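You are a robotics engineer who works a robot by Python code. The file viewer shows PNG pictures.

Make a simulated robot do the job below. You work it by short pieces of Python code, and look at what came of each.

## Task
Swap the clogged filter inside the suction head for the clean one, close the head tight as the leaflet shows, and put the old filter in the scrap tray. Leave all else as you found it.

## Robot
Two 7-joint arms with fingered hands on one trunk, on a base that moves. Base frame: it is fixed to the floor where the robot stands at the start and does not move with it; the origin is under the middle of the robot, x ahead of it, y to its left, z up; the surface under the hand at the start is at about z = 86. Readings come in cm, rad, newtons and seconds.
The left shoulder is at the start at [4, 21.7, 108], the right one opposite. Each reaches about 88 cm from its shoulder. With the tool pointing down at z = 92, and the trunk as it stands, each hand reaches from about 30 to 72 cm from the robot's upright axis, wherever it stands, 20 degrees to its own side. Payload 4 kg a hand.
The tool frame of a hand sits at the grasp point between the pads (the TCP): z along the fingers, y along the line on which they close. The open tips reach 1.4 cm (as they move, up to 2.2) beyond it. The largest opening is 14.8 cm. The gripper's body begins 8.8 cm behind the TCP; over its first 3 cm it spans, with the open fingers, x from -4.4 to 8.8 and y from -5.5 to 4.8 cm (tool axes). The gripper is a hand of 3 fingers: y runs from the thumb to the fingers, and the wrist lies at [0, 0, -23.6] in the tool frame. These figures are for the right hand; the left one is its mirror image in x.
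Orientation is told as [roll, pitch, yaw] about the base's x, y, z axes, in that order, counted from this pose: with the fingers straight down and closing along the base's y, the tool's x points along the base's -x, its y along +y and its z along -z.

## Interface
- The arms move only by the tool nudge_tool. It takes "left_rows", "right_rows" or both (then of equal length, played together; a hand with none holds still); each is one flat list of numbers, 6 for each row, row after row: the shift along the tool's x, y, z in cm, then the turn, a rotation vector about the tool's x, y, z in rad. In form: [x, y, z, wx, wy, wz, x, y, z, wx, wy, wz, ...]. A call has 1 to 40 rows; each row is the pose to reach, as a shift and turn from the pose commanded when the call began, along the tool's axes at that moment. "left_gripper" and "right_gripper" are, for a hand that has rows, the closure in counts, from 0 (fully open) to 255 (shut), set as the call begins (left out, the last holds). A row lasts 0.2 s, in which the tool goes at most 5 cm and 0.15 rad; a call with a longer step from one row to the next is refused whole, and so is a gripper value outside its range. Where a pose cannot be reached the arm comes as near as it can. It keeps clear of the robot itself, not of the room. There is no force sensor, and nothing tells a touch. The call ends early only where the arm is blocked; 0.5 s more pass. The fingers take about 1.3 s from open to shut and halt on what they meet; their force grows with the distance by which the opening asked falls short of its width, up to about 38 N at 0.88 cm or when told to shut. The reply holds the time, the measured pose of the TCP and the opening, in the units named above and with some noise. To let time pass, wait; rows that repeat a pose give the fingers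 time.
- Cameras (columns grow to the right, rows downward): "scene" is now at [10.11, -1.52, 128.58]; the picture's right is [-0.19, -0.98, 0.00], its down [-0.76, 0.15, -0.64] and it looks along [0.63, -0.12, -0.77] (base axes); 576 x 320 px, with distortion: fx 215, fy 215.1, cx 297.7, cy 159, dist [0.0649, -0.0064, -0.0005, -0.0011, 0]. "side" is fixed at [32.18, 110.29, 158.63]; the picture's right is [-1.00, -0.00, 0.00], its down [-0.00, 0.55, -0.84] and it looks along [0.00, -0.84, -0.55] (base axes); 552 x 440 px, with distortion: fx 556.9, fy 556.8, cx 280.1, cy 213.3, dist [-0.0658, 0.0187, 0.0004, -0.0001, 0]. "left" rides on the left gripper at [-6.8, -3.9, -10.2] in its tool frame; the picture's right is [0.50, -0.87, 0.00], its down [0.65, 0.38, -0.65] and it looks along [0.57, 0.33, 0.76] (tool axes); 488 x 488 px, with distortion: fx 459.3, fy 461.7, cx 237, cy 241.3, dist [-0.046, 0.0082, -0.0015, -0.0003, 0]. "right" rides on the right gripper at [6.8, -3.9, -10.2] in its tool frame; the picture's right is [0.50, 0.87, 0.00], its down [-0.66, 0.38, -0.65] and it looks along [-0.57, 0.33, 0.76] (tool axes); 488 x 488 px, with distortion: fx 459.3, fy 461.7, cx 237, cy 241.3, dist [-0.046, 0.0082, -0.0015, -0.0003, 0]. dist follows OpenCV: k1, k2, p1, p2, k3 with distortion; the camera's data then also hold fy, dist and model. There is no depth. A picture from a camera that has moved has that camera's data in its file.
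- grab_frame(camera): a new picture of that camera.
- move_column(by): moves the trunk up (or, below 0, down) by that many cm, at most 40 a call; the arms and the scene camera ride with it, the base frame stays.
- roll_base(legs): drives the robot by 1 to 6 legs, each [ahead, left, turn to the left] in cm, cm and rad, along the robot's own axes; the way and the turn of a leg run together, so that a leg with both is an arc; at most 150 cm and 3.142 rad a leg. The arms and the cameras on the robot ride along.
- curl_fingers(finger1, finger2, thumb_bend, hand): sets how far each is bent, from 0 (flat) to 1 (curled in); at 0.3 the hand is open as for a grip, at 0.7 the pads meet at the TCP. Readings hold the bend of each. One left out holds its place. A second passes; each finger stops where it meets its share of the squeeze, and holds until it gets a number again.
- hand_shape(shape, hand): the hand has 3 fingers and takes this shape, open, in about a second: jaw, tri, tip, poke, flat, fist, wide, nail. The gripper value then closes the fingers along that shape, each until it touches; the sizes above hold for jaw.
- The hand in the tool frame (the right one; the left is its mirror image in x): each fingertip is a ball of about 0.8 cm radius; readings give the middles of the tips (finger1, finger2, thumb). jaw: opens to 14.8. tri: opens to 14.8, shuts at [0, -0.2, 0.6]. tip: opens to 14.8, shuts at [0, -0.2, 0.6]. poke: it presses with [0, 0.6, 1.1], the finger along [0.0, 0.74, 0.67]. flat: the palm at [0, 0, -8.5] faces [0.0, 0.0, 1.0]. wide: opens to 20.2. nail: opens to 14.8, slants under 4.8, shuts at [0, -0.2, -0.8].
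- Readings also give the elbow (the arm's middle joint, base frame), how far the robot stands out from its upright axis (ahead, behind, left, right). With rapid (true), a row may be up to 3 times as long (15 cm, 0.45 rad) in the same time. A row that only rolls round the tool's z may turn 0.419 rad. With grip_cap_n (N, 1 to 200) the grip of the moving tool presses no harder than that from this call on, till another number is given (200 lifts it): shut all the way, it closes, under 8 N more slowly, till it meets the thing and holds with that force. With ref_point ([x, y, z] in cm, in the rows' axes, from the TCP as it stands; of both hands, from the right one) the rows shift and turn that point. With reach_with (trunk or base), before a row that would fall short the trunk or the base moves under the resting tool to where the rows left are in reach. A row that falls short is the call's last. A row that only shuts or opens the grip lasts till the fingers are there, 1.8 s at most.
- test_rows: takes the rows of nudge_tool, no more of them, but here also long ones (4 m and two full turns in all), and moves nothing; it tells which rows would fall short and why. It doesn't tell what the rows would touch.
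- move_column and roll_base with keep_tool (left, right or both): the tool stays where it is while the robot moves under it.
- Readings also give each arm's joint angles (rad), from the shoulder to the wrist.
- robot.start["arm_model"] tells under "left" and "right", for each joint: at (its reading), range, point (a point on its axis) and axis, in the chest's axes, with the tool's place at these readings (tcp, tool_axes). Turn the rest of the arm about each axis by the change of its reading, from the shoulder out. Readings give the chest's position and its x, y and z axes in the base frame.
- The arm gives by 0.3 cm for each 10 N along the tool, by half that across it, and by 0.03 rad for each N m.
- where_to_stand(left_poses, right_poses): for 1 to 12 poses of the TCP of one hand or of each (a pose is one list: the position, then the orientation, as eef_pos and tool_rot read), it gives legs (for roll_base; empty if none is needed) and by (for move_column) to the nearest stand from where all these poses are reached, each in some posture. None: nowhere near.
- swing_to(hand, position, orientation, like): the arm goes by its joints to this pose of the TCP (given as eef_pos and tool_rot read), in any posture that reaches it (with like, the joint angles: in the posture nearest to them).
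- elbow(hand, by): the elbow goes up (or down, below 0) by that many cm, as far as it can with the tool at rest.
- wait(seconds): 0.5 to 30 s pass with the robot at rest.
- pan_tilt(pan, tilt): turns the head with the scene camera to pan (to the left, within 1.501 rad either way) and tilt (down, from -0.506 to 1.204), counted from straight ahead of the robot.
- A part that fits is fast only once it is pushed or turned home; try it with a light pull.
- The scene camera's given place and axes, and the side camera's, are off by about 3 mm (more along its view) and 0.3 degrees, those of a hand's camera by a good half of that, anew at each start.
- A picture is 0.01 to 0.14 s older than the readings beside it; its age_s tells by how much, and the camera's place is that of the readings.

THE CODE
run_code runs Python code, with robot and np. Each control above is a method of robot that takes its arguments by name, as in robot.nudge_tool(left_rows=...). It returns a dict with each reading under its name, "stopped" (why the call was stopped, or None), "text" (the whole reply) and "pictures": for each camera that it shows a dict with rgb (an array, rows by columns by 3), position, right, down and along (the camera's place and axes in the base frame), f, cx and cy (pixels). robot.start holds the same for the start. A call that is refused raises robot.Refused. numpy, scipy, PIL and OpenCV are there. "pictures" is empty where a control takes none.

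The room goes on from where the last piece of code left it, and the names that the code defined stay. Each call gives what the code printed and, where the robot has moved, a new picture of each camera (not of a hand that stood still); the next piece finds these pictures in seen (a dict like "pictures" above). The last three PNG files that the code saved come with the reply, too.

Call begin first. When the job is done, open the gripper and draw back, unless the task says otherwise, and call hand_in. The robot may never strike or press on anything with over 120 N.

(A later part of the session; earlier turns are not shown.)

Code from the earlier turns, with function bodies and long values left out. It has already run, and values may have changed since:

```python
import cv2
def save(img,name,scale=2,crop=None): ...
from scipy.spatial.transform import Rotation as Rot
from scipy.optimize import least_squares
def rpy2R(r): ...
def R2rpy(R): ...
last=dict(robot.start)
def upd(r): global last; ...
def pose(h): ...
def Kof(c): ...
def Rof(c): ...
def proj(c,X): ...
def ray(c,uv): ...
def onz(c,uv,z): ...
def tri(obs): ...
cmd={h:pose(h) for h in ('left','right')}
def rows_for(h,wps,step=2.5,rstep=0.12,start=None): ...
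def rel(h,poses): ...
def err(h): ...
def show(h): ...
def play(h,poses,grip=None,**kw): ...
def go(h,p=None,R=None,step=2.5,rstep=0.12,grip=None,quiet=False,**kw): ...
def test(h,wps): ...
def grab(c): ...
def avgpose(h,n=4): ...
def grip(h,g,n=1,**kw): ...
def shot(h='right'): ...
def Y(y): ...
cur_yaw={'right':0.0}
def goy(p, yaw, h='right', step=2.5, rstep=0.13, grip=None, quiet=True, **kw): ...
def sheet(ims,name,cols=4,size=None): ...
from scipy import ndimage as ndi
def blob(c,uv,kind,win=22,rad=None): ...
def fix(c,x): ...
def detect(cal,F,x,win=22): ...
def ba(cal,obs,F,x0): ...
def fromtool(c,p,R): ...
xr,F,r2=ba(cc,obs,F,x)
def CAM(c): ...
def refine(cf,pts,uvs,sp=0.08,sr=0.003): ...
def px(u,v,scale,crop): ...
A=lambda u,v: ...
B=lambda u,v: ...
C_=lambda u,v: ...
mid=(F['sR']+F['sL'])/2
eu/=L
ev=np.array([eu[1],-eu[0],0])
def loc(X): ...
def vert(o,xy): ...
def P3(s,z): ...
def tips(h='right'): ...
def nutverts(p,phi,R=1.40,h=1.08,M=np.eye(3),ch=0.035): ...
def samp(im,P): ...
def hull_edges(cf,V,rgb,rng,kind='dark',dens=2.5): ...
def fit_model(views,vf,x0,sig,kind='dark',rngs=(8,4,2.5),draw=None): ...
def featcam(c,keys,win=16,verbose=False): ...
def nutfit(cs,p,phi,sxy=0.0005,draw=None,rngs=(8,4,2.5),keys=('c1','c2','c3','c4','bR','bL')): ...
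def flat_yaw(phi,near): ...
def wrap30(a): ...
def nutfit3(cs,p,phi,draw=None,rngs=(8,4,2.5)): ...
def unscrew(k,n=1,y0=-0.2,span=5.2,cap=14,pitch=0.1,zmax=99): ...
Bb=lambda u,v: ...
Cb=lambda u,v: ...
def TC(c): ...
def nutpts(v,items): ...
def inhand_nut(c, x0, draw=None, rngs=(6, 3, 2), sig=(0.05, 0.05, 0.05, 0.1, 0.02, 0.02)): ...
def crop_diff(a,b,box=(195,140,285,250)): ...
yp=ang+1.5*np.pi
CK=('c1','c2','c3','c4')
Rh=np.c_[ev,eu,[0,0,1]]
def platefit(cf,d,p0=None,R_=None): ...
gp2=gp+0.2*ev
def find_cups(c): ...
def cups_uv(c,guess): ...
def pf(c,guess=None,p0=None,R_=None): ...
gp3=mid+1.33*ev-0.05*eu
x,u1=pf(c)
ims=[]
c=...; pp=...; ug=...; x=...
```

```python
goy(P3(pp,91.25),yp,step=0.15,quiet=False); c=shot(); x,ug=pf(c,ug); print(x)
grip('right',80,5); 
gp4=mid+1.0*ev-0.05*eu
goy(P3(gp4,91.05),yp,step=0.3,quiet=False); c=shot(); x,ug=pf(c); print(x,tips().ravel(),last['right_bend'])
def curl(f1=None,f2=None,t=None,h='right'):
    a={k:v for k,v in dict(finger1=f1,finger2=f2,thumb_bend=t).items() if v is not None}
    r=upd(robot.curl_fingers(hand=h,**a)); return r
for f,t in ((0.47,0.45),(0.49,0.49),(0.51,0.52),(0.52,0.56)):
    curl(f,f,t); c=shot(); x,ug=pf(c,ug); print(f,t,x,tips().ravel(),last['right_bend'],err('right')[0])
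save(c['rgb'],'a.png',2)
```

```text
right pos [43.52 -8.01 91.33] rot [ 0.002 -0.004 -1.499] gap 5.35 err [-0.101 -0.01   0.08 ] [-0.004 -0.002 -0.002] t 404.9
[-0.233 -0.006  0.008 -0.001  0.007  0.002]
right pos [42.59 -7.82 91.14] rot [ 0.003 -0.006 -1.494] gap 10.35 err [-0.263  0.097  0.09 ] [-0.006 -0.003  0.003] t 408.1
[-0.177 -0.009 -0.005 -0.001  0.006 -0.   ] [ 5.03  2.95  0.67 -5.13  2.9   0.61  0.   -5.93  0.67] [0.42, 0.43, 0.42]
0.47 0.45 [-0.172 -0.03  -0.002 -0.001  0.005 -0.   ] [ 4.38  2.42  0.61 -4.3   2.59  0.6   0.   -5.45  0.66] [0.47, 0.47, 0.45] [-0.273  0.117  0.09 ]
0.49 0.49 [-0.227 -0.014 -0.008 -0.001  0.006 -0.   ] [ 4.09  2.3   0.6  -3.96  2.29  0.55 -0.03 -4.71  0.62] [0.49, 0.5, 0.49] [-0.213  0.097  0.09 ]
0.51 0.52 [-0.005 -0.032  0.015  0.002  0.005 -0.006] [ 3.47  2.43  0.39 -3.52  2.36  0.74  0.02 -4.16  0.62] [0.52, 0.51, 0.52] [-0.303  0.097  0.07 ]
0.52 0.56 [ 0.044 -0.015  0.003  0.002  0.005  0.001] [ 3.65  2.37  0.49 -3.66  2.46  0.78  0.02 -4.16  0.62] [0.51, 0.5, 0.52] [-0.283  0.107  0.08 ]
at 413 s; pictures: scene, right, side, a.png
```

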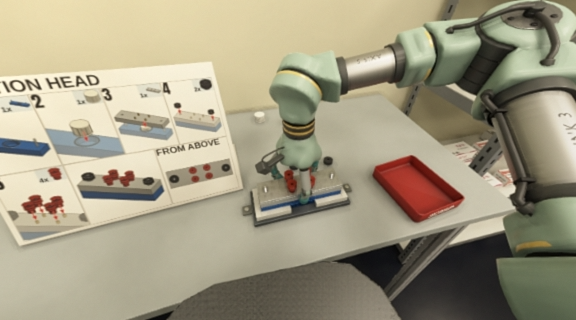

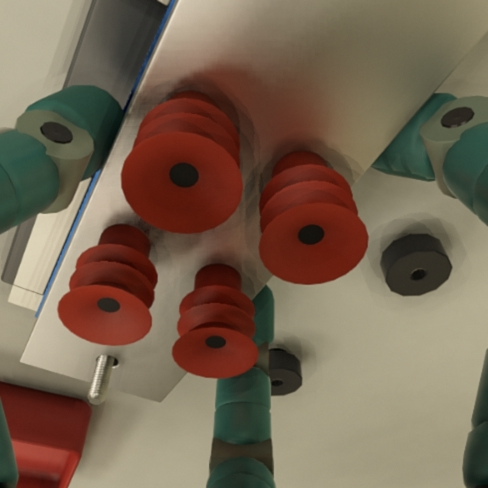

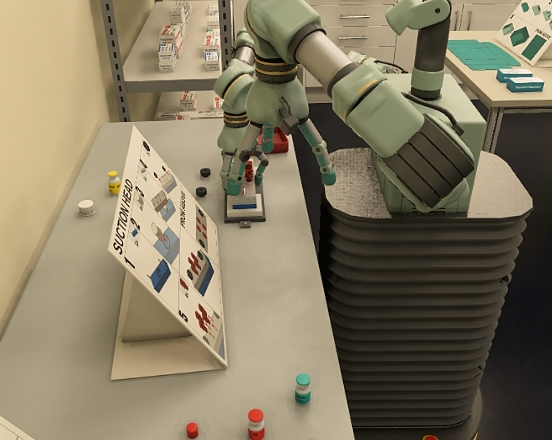

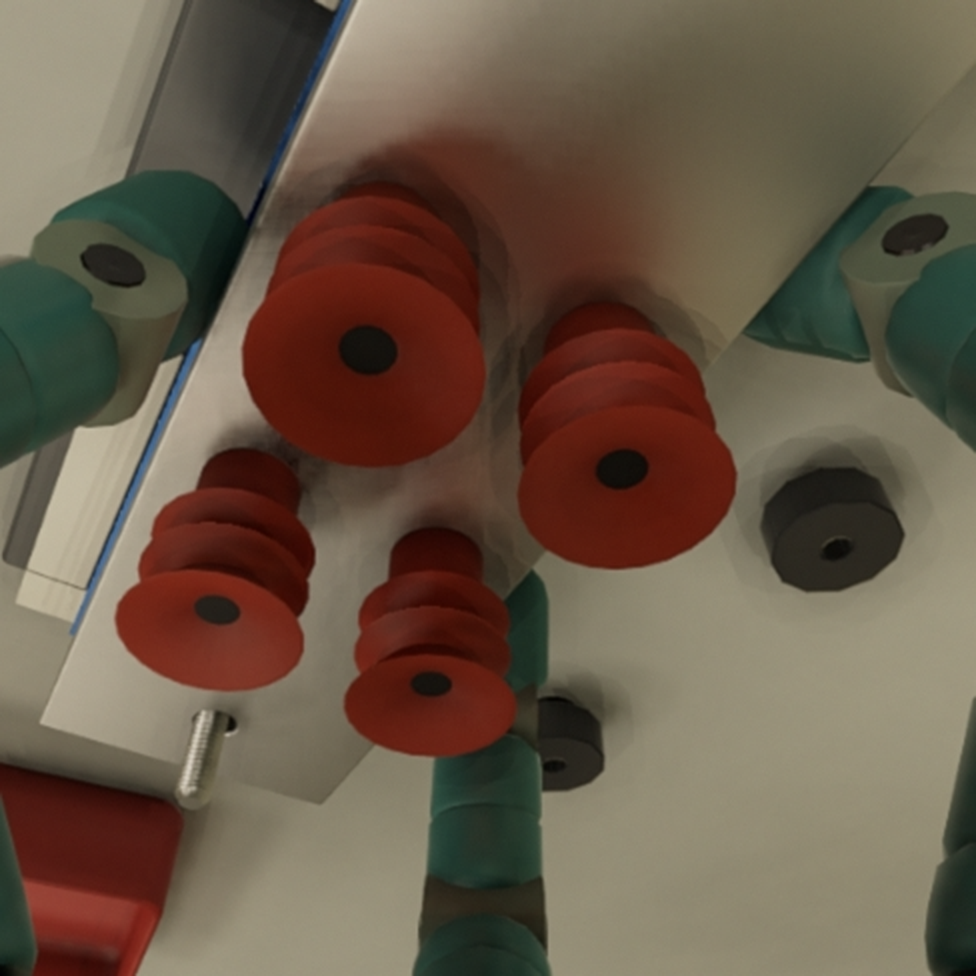

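```python
ims=[]; pp=P3(gp4,91.05)-0.11*ev
goy(pp,yp,step=0.1); c=shot(); x,ug=pf(c,ug); print(x,err('right')[0]); ims.append(c)
def lift_steps(n,dz=0.25,vt=-0.06):
    global pp,x,ug
    for k in range(n):
        pp=pp+[0,0,dz]+0.7*np.clip(vt-x[0],-0.08,0.08)*ev+0.7*np.clip(-0.02-x[1],-0.05,0.05)*eu
        goy(pp,yp,step=0.13); c=shot(); x,ug=pf(c,ug); ims.append(c)
        print(round(pp[2],2),x,'slip',round(x[2]-(pp[2]-91.05),3),err('right')[0],tips().ravel())
        if x[2]-(pp[2]-91.05)<-0.25 or abs(x[4])>0.04 or abs(x[3])>0.02: print('halt'); break
lift_steps(7)
sheet([c['rgb'][200:440,0:240] for c in ims],'a.png',4,(480,480))
```

```text
[-0.029 -0.005  0.018  0.004  0.009  0.001] [-0.203  0.105  0.08 ]
91.3 [-0.053 -0.003  0.243  0.004  0.01   0.003] slip -0.007 [-0.102 -0.103 -0.04 ] [ 3.65  2.37  0.49 -3.66  2.46  0.78  0.04 -4.08  0.61]
91.55 [-0.056 -0.023  0.486  0.011  0.011  0.002] slip -0.014 [-0.188  0.01  -0.04 ] [ 3.65  2.37  0.49 -3.66  2.46  0.78  0.04 -4.08  0.61]
91.8 [-0.059 -0.024  0.736  0.012  0.011  0.002] slip -0.014 [-0.125  0.088 -0.01 ] [ 3.65  2.37  0.49 -3.66  2.46  0.78  0.04 -4.08  0.61]
92.05 [-0.059 -0.025  0.986  0.012  0.011  0.002] slip -0.014 [-0.164 -0.035 -0.01 ] [ 3.65  2.37  0.49 -3.66  2.46  0.78  0.04 -4.08  0.61]
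92.3 [-0.061 -0.021  1.237  0.013  0.011  0.002] slip -0.013 [-0.173 -0.078 -0.12 ] [ 3.65  2.37  0.49 -3.66  2.46  0.78  0.04 -4.08  0.61]
92.55 [-0.058 -0.018  1.483  0.011  0.011  0.002] slip -0.017 [-0.174 -0.078  0.11 ] [ 3.65  2.37  0.49 -3.66  2.46  0.78  0.04 -4.08  0.61]
92.8 [-0.061 -0.022  1.736  0.013  0.011  0.002] slip -0.014 [-0.232 -0.007  0.06 ] [ 3.65  2.37  0.49 -3.66  2.46  0.78  0.04 -4.08  0.61]
at 419 s; pictures: scene, right, side, a.png
```

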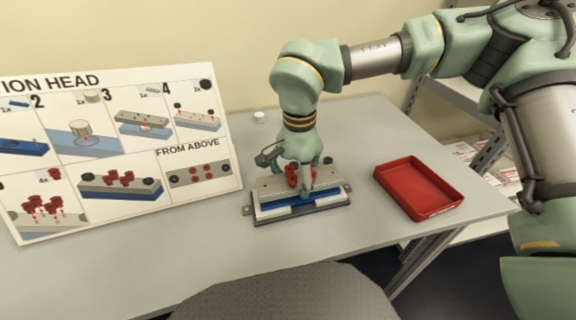

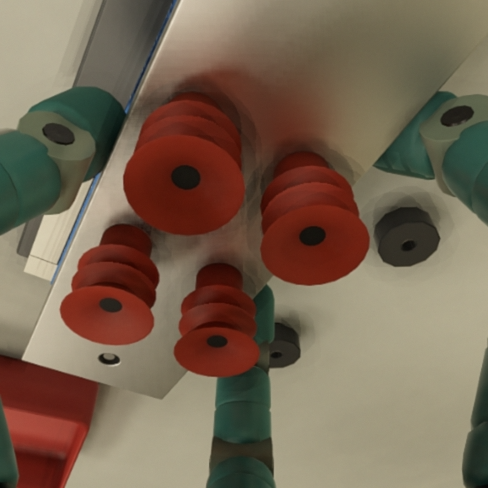

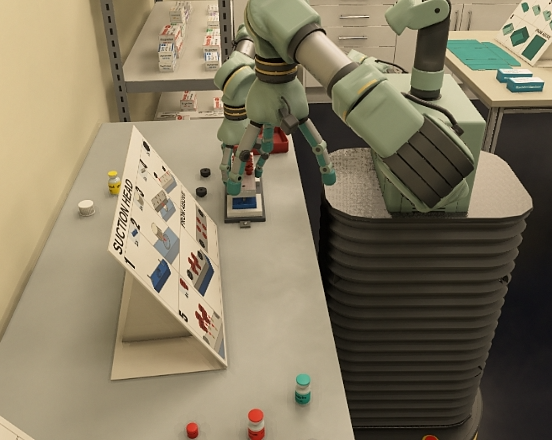

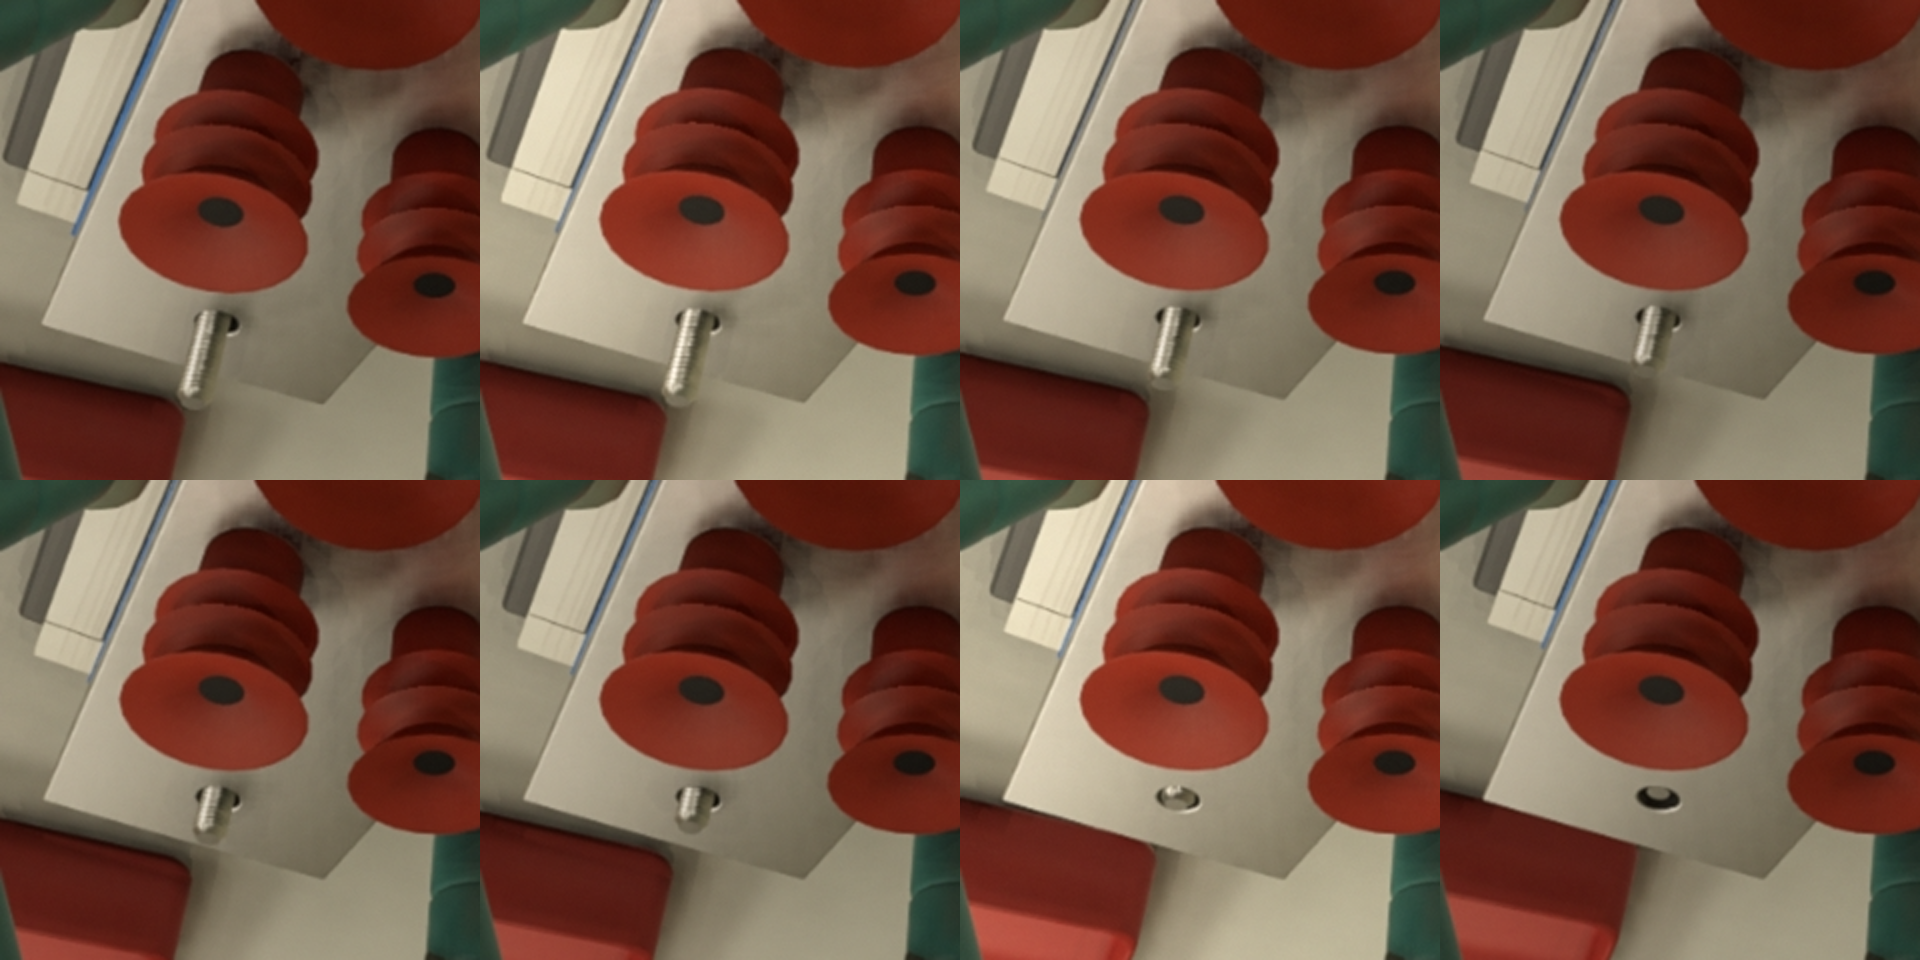

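```python
ims=[]
lift_steps(9,dz=0.3)
plate_log=dict(pp=pp.copy(),x=x.copy(),ug=ug.copy(),c=ims[-1])
c=grab('side'); save(c['rgb'],'b.png',8,(200,130,300,230))
```

```text
93.1 [-0.061 -0.022  2.035  0.012  0.011  0.002] slip -0.015 [-0.153 -0.038  0.2  ] [ 3.65  2.37  0.49 -3.66  2.46  0.78  0.04 -4.08  0.61]
93.4 [-0.06  -0.019  2.336  0.013  0.011  0.002] slip -0.014 [-0.044  0.12   0.13 ] [ 3.65  2.37  0.49 -3.66  2.46  0.78  0.04 -4.08  0.61]
93.7 [-0.059 -0.021  2.634  0.012  0.011  0.002] slip -0.016 [-0.084 -0.009 -0.03 ] [ 3.65  2.37  0.49 -3.66  2.46  0.78  0.04 -4.08  0.61]
94.0 [-0.059 -0.021  2.933  0.012  0.011  0.002] slip -0.017 [-0.093 -0.06  -0.05 ] [ 3.65  2.37  0.49 -3.66  2.46  0.78  0.04 -4.08  0.61]
94.3 [-0.061 -0.019  3.234  0.012  0.011  0.002] slip -0.016 [-0.072 -0.021  0.17 ] [ 3.65  2.37  0.49 -3.66  2.46  0.78  0.04 -4.08  0.61]
94.6 [-0.06  -0.021  3.533  0.012  0.011  0.002] slip -0.017 [-0.173  0.01   0.06 ] [ 3.65  2.37  0.49 -3.66  2.46  0.78  0.04 -4.08  0.61]
94.9 [-0.061 -0.019  3.834  0.012  0.011  0.002] slip -0.016 [-0.133 -0.061  0.07 ] [ 3.65  2.37  0.49 -3.66  2.46  0.78  0.04 -4.08  0.61]
95.2 [-0.058 -0.022  4.132  0.012  0.011  0.002] slip -0.018 [-0.103 -0.05   0.   ] [ 3.65  2.37  0.49 -3.66  2.46  0.78  0.04 -4.08  0.61]
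95.5 [-0.061 -0.019  4.433  0.012  0.011  0.002] slip -0.017 [-0.182  0.049  0.09 ] [ 3.65  2.37  0.49 -3.66  2.46  0.78  0.04 -4.08  0.61]
at 427 s; pictures: scene, right, side, b.png
```

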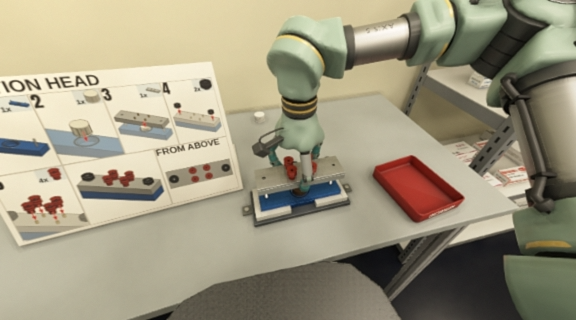

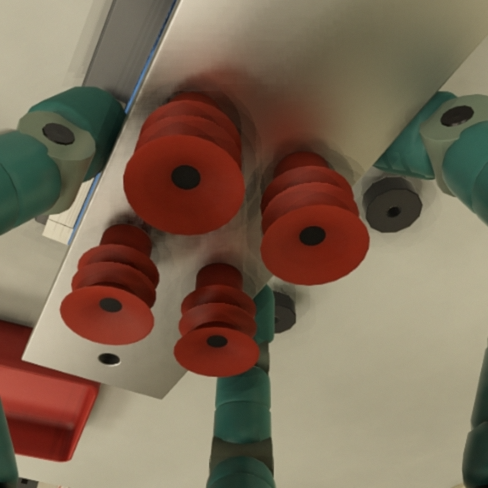

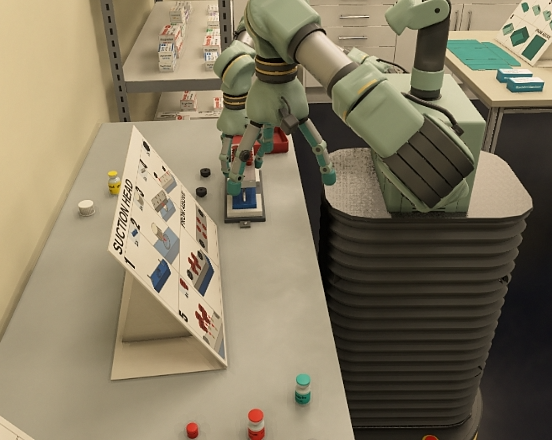

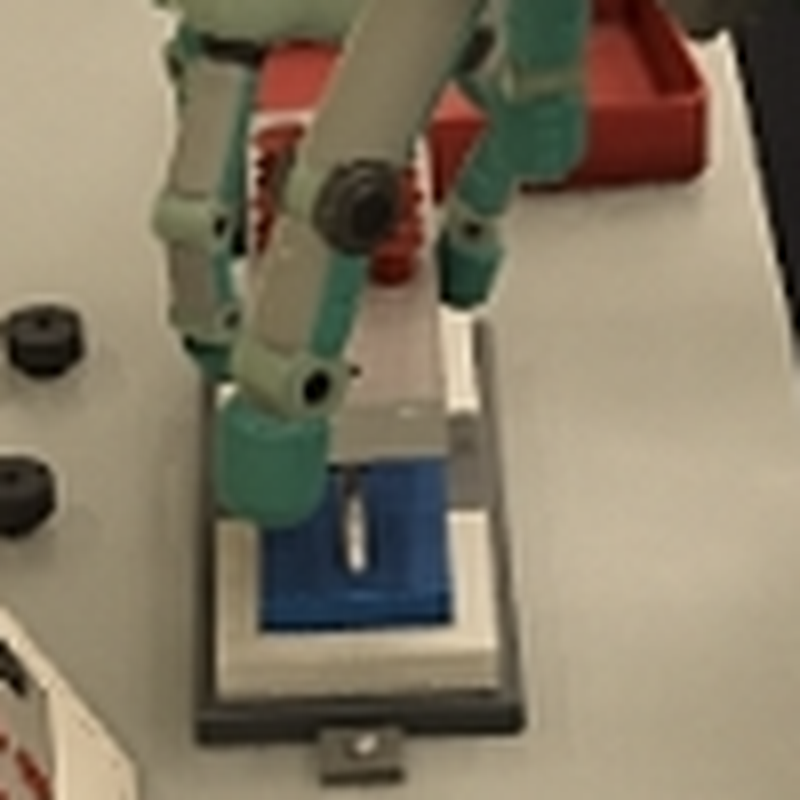

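```python
goy(P3(pp,98),yp,step=0.5)
pt=np.array([62.5,-22.5,98])
test('right',[(pt,Y(yp)),(P3(pt,87.3),Y(yp))])
r=goy(pt,yp,step=1.0,quiet=False); c=shot(); print(cups_uv(c,ug)-ug,last['right_joint angles'],last['stands out'])
c=grab('side'); save(c['rgb'],'b.png',6,(140,110,300,240))
c=grab('scene'); save(c['rgb'],'a.png',6,(230,110,420,240))
```

```text
right hand would fall short: row 1, 2 (row 1: joint 7 at its end (1 is at the shoulder); short by 6.1 cm and 0.035 rad; another posture of the arm reaches the last pose; with reach_with the robot looks for a place from which the rows are in reach)
right fingertips at the last pose, as now bent (base frame): [[64.5, -18.7, 87.0], [65.0, -25.9, 86.7], [58.3, -22.8, 86.9]]
right pos [ 56.87 -18.71  98.29] rot [ 0.011 -0.003 -1.504] gap 5.98 err [-5.63  3.79  0.29] [-0.002 -0.011 -0.007] t 432.1
[[ 0.148 -0.036]
 [-0.068 -0.036]
 [ 0.022 -0.25 ]
 [-0.042 -0.226]] [2.075, 0.473, -2.019, 1.358, -1.658, 1.78, -2.998] [61.9, 27.6, 58.6, 43.8]
at 432 s; pictures: scene, right, side, b.png, a.png
```

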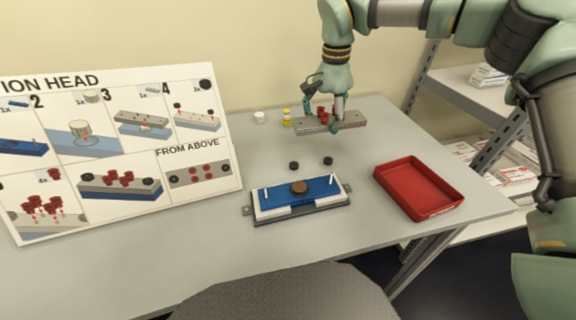

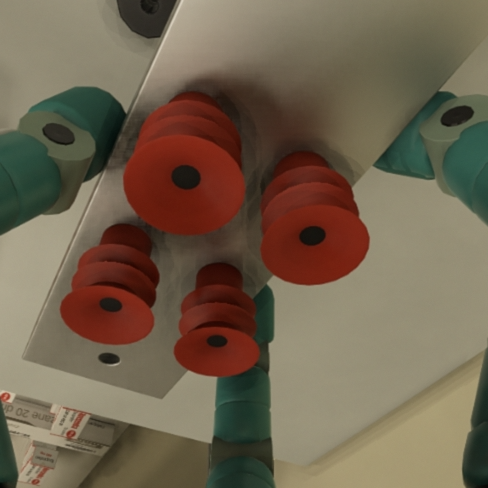

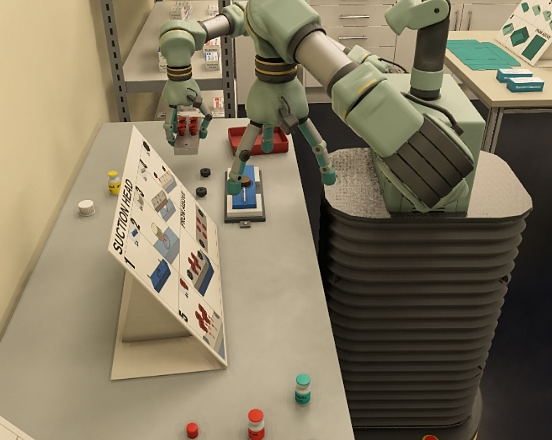

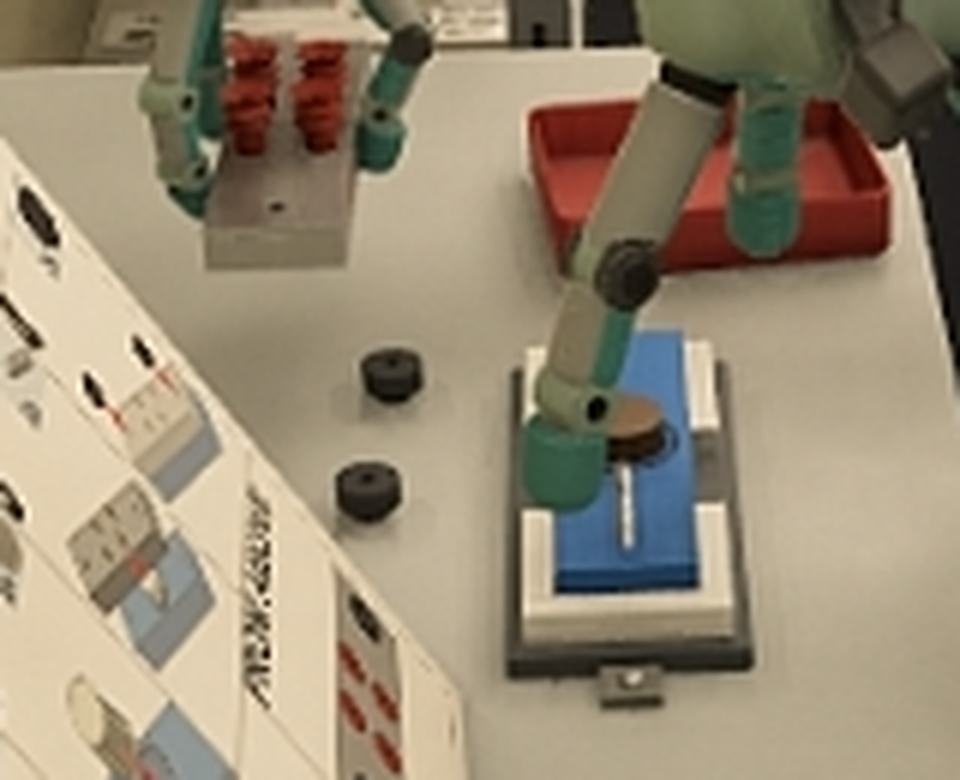

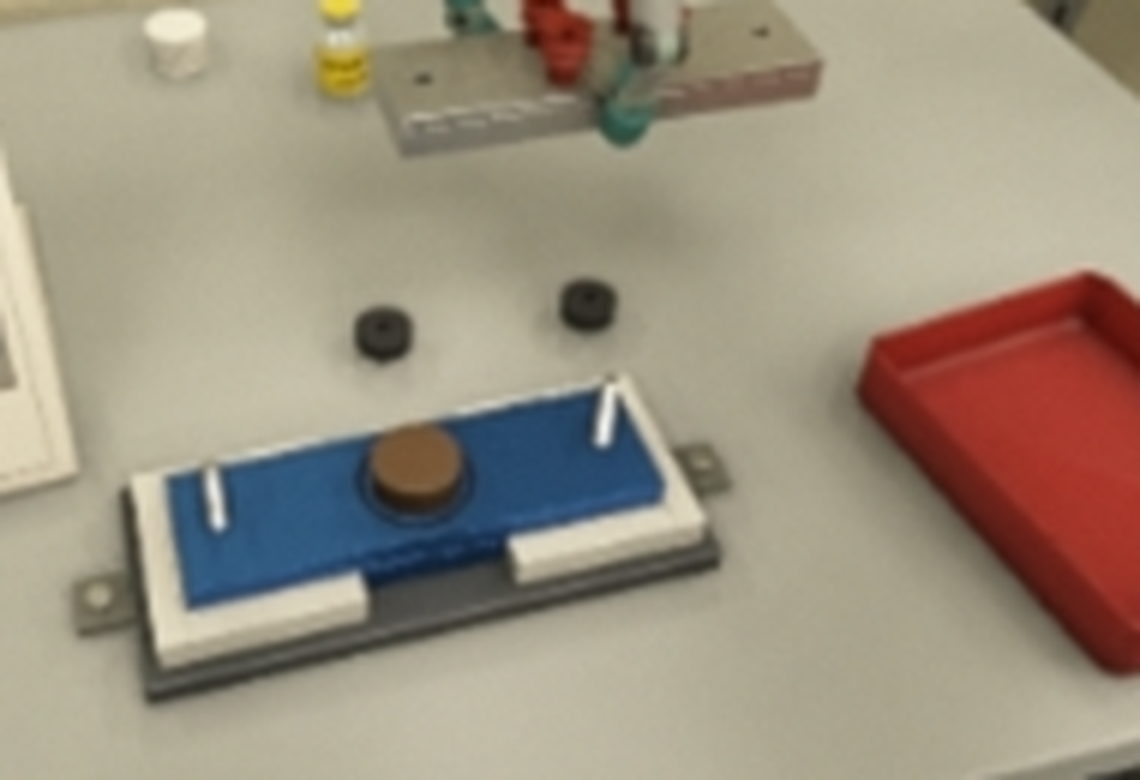

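```python
print(r['text'][:600]); print(r.keys())
BIAS=np.array([-0.16,0.03,0.11])
def resync(h='right',n=4):
    ps=[];Rs=[]
    for i in range(n):
        upd(robot.wait(seconds=0.5)); p,R=pose(h); ps.append(p);Rs.append(R)
    p=np.mean(ps,0); R=Rot.from_matrix(np.array(Rs)).mean().as_matrix()
    if h=='right': p=p-BIAS; R=Rot.from_rotvec([0.002,0.001,-0.001]).as_matrix()@R
    cmd[h]=(p,R); print('resync',p,R2rpy(R),np.std(ps,0))
resync()
_play=play
def play(h,poses,grip=None,**kw):
    r=None
    while poses:
        n=0
        for p,R in poses[:40]:
            if np.linalg.norm(Rot.from_matrix(cmd[h][1].T@R).as_rotvec())>2.9: break
            n+=1
        ch,poses=poses[:n],poses[n:]
        a={h+'_rows':rel(h,ch)}
        if grip is not None: a[h+'_gripper']=int(grip); grip=None
        r=upd(robot.nudge_tool(**a,**kw)); cmd[h]=ch[-1]
        e=err(h)
        if r.get('stopped') or np.linalg.norm(e[0])>1.2 or np.linalg.norm(e[1])>0.15:
            print(r['text'][:500]); resync(h); raise RuntimeError('move fell short %s %s'%e)
    return r
def reach(h,wps):
    t=robot.test_rows(**{h+'_rows':rel(h,wps)})['text']; ok='every row is in reach' in t
    if not ok: print(t)
    return ok
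cur_yaw['right']=R2rpy(cmd['right'][1])[2]+2*np.pi
goy(None,4.0,rstep=0.06,quiet=False); print(last['right_joint angles'])
print(reach('right',[(np.array([61,-25,98]),Y(4.0)),(np.array([61,-25,87.3]),Y(4.0))]))
```

```text
time_s: 432.1
left_eef_pos: [32.95, 34.06, 116.9]
left_tool_rot: [0.003, 0.005, 2.297]
left_finger_gap: 14.77
left_shape: jaw
left_bend: [0.3, 0.3, 0.3]
left_fingertips: [[-7.15, 4.08, 0.54], [7.05, 4.14, 0.59], [0.03, -8.25, 0.58]]
left_joint angles: [2.702, 1.0, -1.96, 1.806, -1.946, 2.639, 0.476]
left_elbow: [14.39, 50.96, 127.67]
right_eef_pos: [56.87, -18.71, 98.29]
right_tool_rot: [0.011, -0.003, -1.504]
right_finger_gap: 5.98
right_shape: fingers
right_bend: [0.51, 0.5, 0.52]
right_fingertips: [[3.65, 2.37, 0.49], [-3.66, 2.46, 0.78], [0.04, -4.08, 0.61]]
right_joint angles: [2.075, 0.4
dict_keys(['stopped', 'text', 'time_s', 'left_eef_pos', 'left_tool_rot', 'left_finger_gap', 'left_shape', 'left_bend', 'left_fingertips', 'left_joint angles', 'left_elbow', 'right_eef_pos', 'right_tool_rot', 'right_finger_gap', 'right_shape', 'right_bend', 'right_fingertips', 'right_joint angles', 'right_elbow', 'right hand out of reach, approached as far as the arm can', "right joints allow a turn about the tool's z of", 'trunk travel left (down, up)', 'robot x, y, heading', 'stands out', 'chest position', 'chest axes', 'head pan, tilt', 'pictures'])
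resync [ 57.022 -18.735  98.16 ] [ 0.01  -0.002 -1.505] [0.004 0.005 0.   ]
right pos [ 57.01 -18.68  98.24] rot [ 0.    -0.003 -2.282] gap 5.98 err [-0.012  0.055  0.08 ] [-0.002  0.002  0.001] t 437.1
[2.061, 0.471, -2.002, 1.342, -1.672, 1.805, -2.238]
True
at 437 s; pictures: scene, right, side
```

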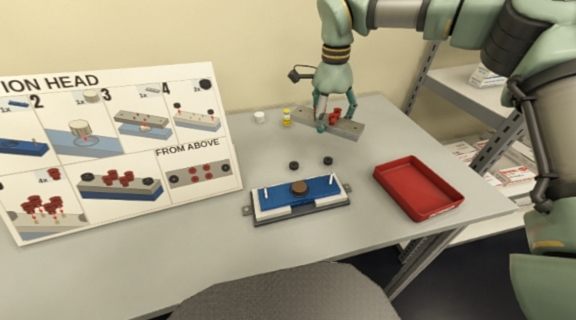

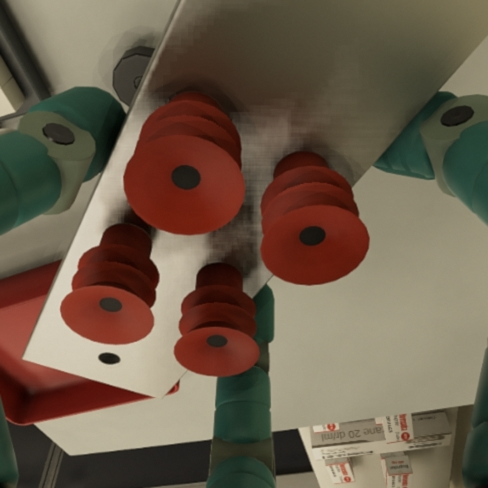

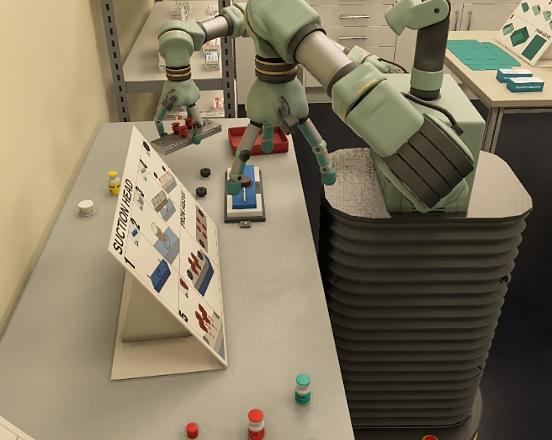

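```python
goy([61,-25,98],4.0,step=1.0); goy([61,-25,88.5],4.0,step=0.8,quiet=False)
for z in (87.8,87.5,87.3,87.15):
    goy([61,-25,z],4.0,step=0.15,quiet=False); c=shot(); d=cups_uv(c,ug)-ug; print(d.ravel(),tips().ravel())
    if err('right')[0][2]>0.25: break
```

```text
right pos [ 60.9  -24.94  88.4 ] rot [ 0.    -0.003 -2.282] gap 5.98 err [-0.1   0.06 -0.1 ] [-0.002  0.002  0.001] t 442.9
right pos [ 60.84 -24.81  87.88] rot [ 0.    -0.003 -2.28 ] gap 5.98 err [-0.16  0.19  0.08] [-0.002  0.002  0.003] t 444.2
[ 0.133 -0.061  0.006  0.106  0.143 -0.482  0.042 -0.408] [ 3.65  2.37  0.49 -3.66  2.46  0.78  0.04 -4.08  0.61]
right pos [ 60.8  -24.82  87.57] rot [-0.002 -0.003 -2.28 ] gap 6.09 err [-0.2   0.18  0.07] [-0.001  0.003  0.003] t 445.1
[-0.844 -9.989 -1.615 -6.986 -1.176 -5.737 -1.403 -2.818] [ 3.68  2.57  0.72 -3.61  2.5   0.48  0.06 -4.15  0.87]
right pos [ 60.79 -24.94  87.62] rot [ 0.004 -0.008 -2.282] gap 6.03 err [-0.21  0.06  0.32] [-0.009  0.002  0.001] t 446.2
[ 0.618  3.058  0.803  0.672  2.227  0.613  2.031 -1.488] [ 3.67  2.38  0.57 -3.61  2.46  0.85  0.   -4.2   0.6 ]
at 446 s; pictures: scene, right, side
```

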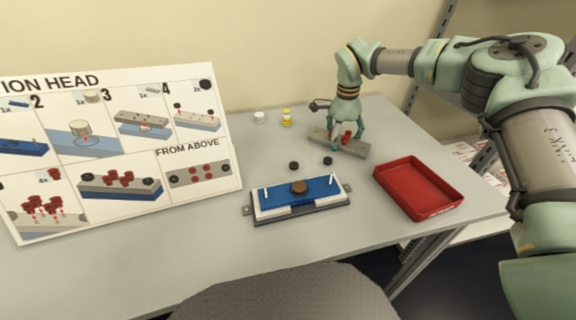

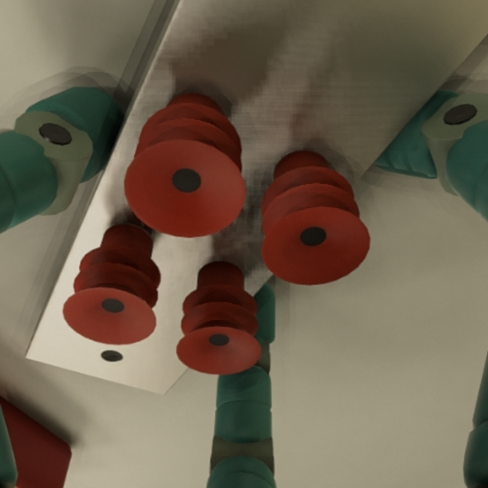

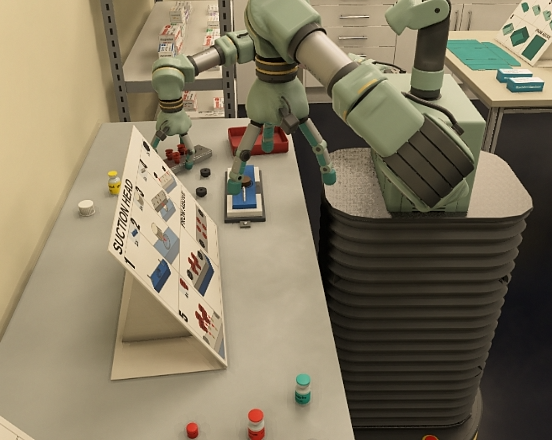

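```python
goy([61,-25,87.45],4.0,step=0.15)
curl(0.47,0.47,0.47); curl(0.42,0.42,0.42); print(tips().ravel())
goy([61,-25,88],4.0,step=0.3); c=shot()
Rp0=Rot.from_euler('z',4.0-yp).as_matrix()@Rh
x,_=pf(c,ug,np.array([60.4,-24.4,88.0]),Rp0); print(x)
plate_c=np.array([60.4,-24.4,88.0])+Rp0@x[:3]; plate_R=Rp0@Rot.from_rotvec(x[3:]).as_matrix(); print(plate_c)
goy([61,-25,99],4.0,step=1.5)
grip('right',30,3)
bv=[]
for p,y in [(P3(mid,98),4.2),(P3(mid,96.5),3.2),(P3(mid,96.5),2.2),(P3(mid,96.5),1.1),(P3(mid,96.5),0.0),(P3(mid,101),1.1)]:
    goy(p,y); bv.append(shot())
sheet([c['rgb'] for c in bv],'a.png',3,(650,650))
```

```text
[ 5.24  3.03  0.57 -5.09  3.04  0.59 -0.05 -5.92  0.58]
[-0.144 -0.07  -0.064 -0.003  0.001  0.007]
[ 60.246 -24.359  87.936]
at 469 s; pictures: scene, right, side, a.png
```

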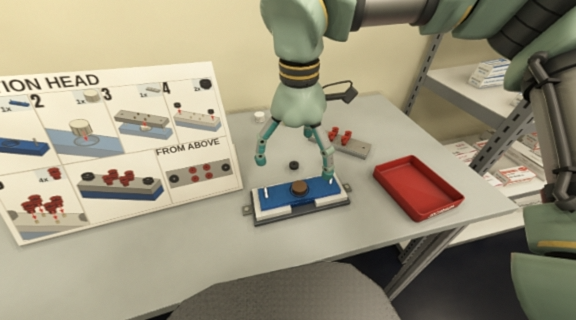

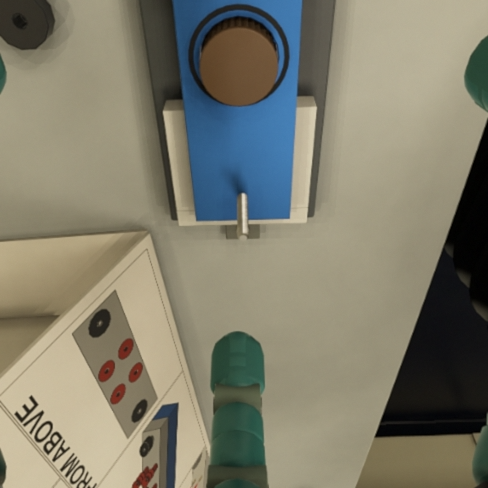

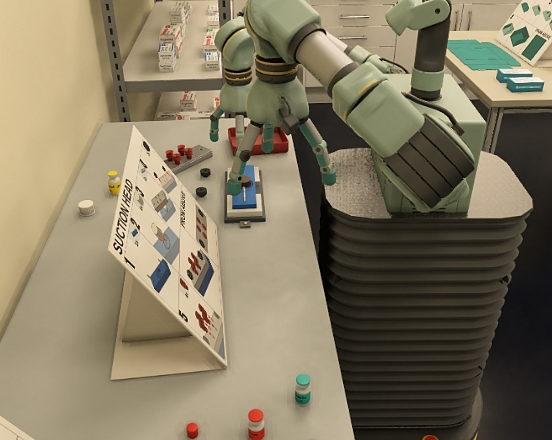

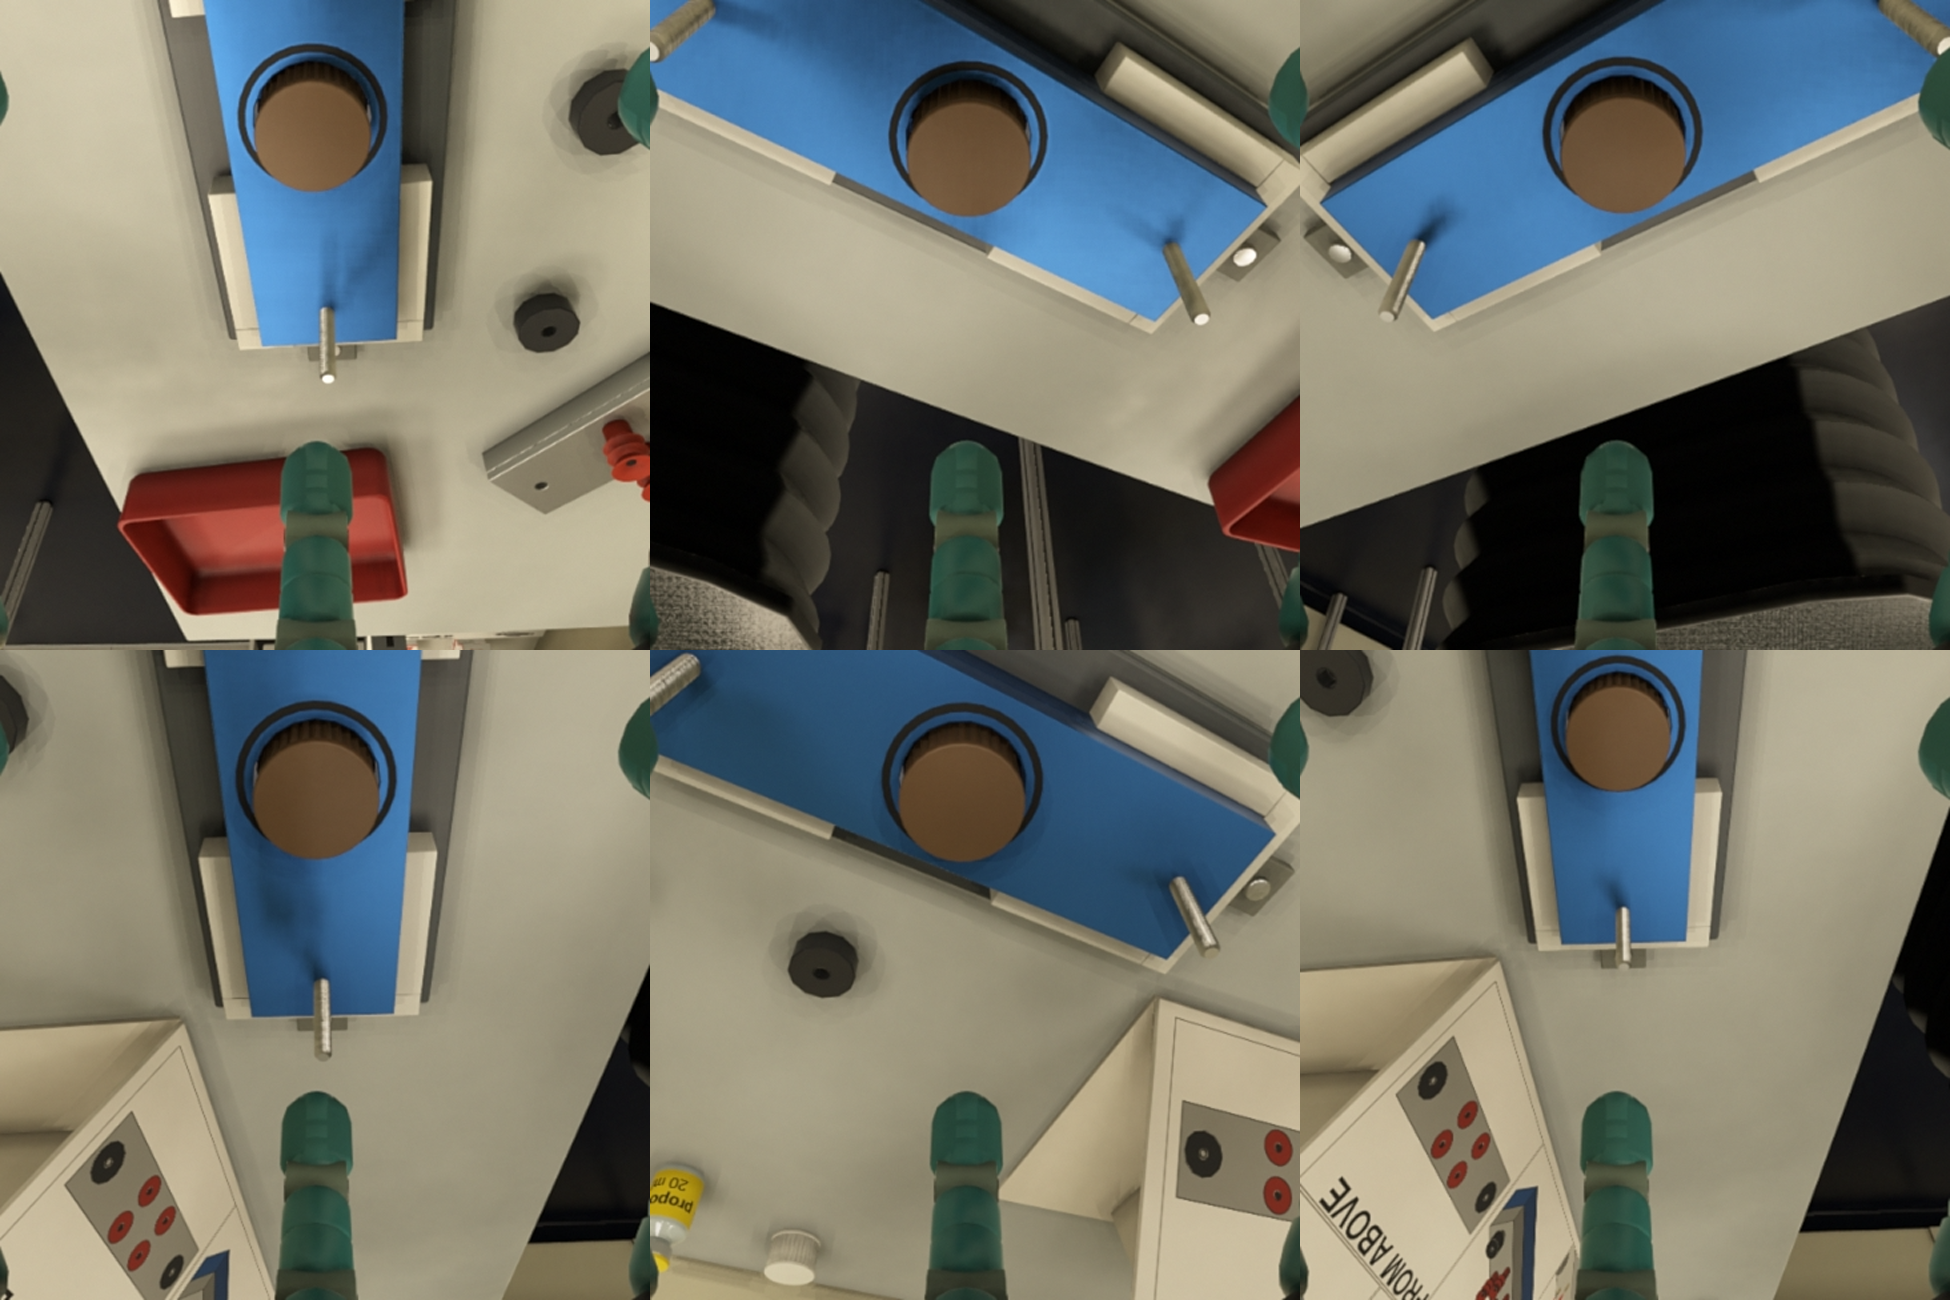

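```python
def circ(p,r,n=48,M=np.eye(3)):
    a=np.arange(n)*2*np.pi/n; return np.c_[r*np.cos(a),r*np.sin(a),np.zeros(n)]@M.T+np.array(p)
def fit_circle(views,chan,x0,sig,rngs=(7,4,2.5),thr=4,draw=None,M=np.eye(3),tilt=False,w=90,sel=None):
    # chan(rgb) is high inside, low outside; x = centre xyz, radius (, tilt x, tilt y)
    x0=np.array(x0,float); sig=np.array(sig,float); x=x0.copy()
    Mf=lambda v:(Rot.from_rotvec([v[4],v[5],0]).as_matrix()@M if len(v)>4 else M)
    for rng in rngs:
        E=[]; t=np.arange(-rng,rng+0.01,0.25)
        for cf in views:
            im=cf['rgb'].astype(float); g=chan(im); teal=(im[...,1]-im[...,0]>10)&(im[...,1]>im[...,2]-3)
            uv=proj(cf,circ(x[:3],x[3],72,Mf(x))); tg=np.roll(uv,-1,0)-np.roll(uv,1,0); n=np.c_[tg[:,1],-tg[:,0]]; n/=np.linalg.norm(n,axis=1)[:,None]
            n*=np.sign(((uv-uv.mean(0))*n).sum(1))[:,None]; e=[]
            for i in range(72):
                if sel is not None and not sel(n[i]): continue
                Pp=uv[i]+t[:,None]*n[i]
                if Pp.min()<1 or Pp.max()>486: continue
                dd=-ndi.gaussian_filter1d(samp(g,Pp),3,order=1,mode='nearest')*4; k=dd.argmax()
                if k in (0,len(t)-1) or dd[k]<thr: continue
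                if samp(teal.astype(float),Pp[k]+np.array([-3,0,3,5])[:,None]*n[i]).max()>0.5: continue
                e.append((i,n[i],Pp[k]))
            E.append(e)
        def res(v):
            C=circ(v[:3],v[3],72,Mf(v)); o=[]
            for cf,e in zip(views,E):
                uv=proj(cf,C); o+=[(uv[i]-q)@n for i,n,q in e]
            return np.r_[o,(v-x0)/sig*0.5]
        x=least_squares(res,x,loss='soft_l1',f_scale=0.4,x_scale=np.minimum(sig,0.1)).x
    r=res(x)[:-len(x)]
    if draw:
        ims=[]
        for cf,e in zip(views,E):
            uv=proj(cf,circ(x[:3],x[3],72,Mf(x))); c0=np.clip(np.round(uv.mean(0)).astype(int),0,487); k=3
            im=cv2.copyMakeBorder(np.ascontiguousarray(cf['rgb']),w,w,w,w,cv2.BORDER_CONSTANT)[c0[1]:c0[1]+2*w,c0[0]:c0[0]+2*w]
            im=cv2.resize(im,None,fx=k,fy=k,interpolation=cv2.INTER_CUBIC)
            T=lambda q:tuple(np.round((q-c0+w+0.5)*k-0.5).astype(int))
            for q in uv: cv2.circle(im,T(q),1,(255,255,0),-1)
            for *_,q in e: cv2.circle(im,T(q),1,(255,0,255),-1)
            ims.append(im)
        sheet(ims,draw,min(3,len(ims)))
    return x,len(r),float(np.median(np.abs(r)))
V=[CAM(c) for c in bv]
xo,n_,e_=fit_circle(V,lambda im:-im[...,2]*(im[...,2]>im[...,0]),[mid[0],mid[1],89.75,2.25],[.3,.3,.3,.3],draw='a.png',sel=lambda n:n[1]<0.4,rngs=(5,3,2)); print('ring',xo,n_,e_)
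xf,n_,e_=fit_circle(V,lambda im:im[...,0],[mid[0],mid[1],91,1.65],[.3,.3,.5,.3],draw='b.png'); print('filter',xf,n_,e_)
for k in ('sR','sL','bR','bL'):
    o=[(V[i],b) for i,kk,b in detect(V,{k:F[k]},np.zeros(6),14)]
    if len(o)>1: X,e=tri(o); print(k,X-F[k],e)
```

```text
ring [41.791 -8.083 89.767  2.318] 260 0.5026370439589853
filter [41.804 -8.1   91.076  1.725] 432 0.7813237154350039
sR [-0.077 -0.142 -0.031] [0.023 0.023]
sL [-0.109 -0.188  0.091] [0.046 0.046]
Traceback (most recent call last):
  File "code44", line 46, in <module>
    o=[(V[i],b) for i,kk,b in detect(V,{k:F[k]},np.zeros(6),14)]
                              ~~~~~~^^^^^^^^^^^^^^^^^^^^^^^^^^^
  File "code9", line 39, in detect
    if (abs(q[0]-41.7)<4.2 and -18.3<q[1]<2.6) or min(np.linalg.norm(q2[:2]-F[s][:2]) for s in('sR','sL'))<2.0: continue
                                                  ~~~^^^^^^^^^^^^^^^^^^^^^^^^^^^^^^^^^^^^^^^^^^^^^^^^^^^^^
  File "code9", line 39, in <genexpr>
    if (abs(q[0]-41.7)<4.2 and -18.3<q[1]<2.6) or min(np.linalg.norm(q2[:2]-F[s][:2]) for s in('sR','sL'))<2.0: continue
                                                                            ~^^^
KeyError: 'sR'
at 469 s; pictures: a.png, b.png
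```

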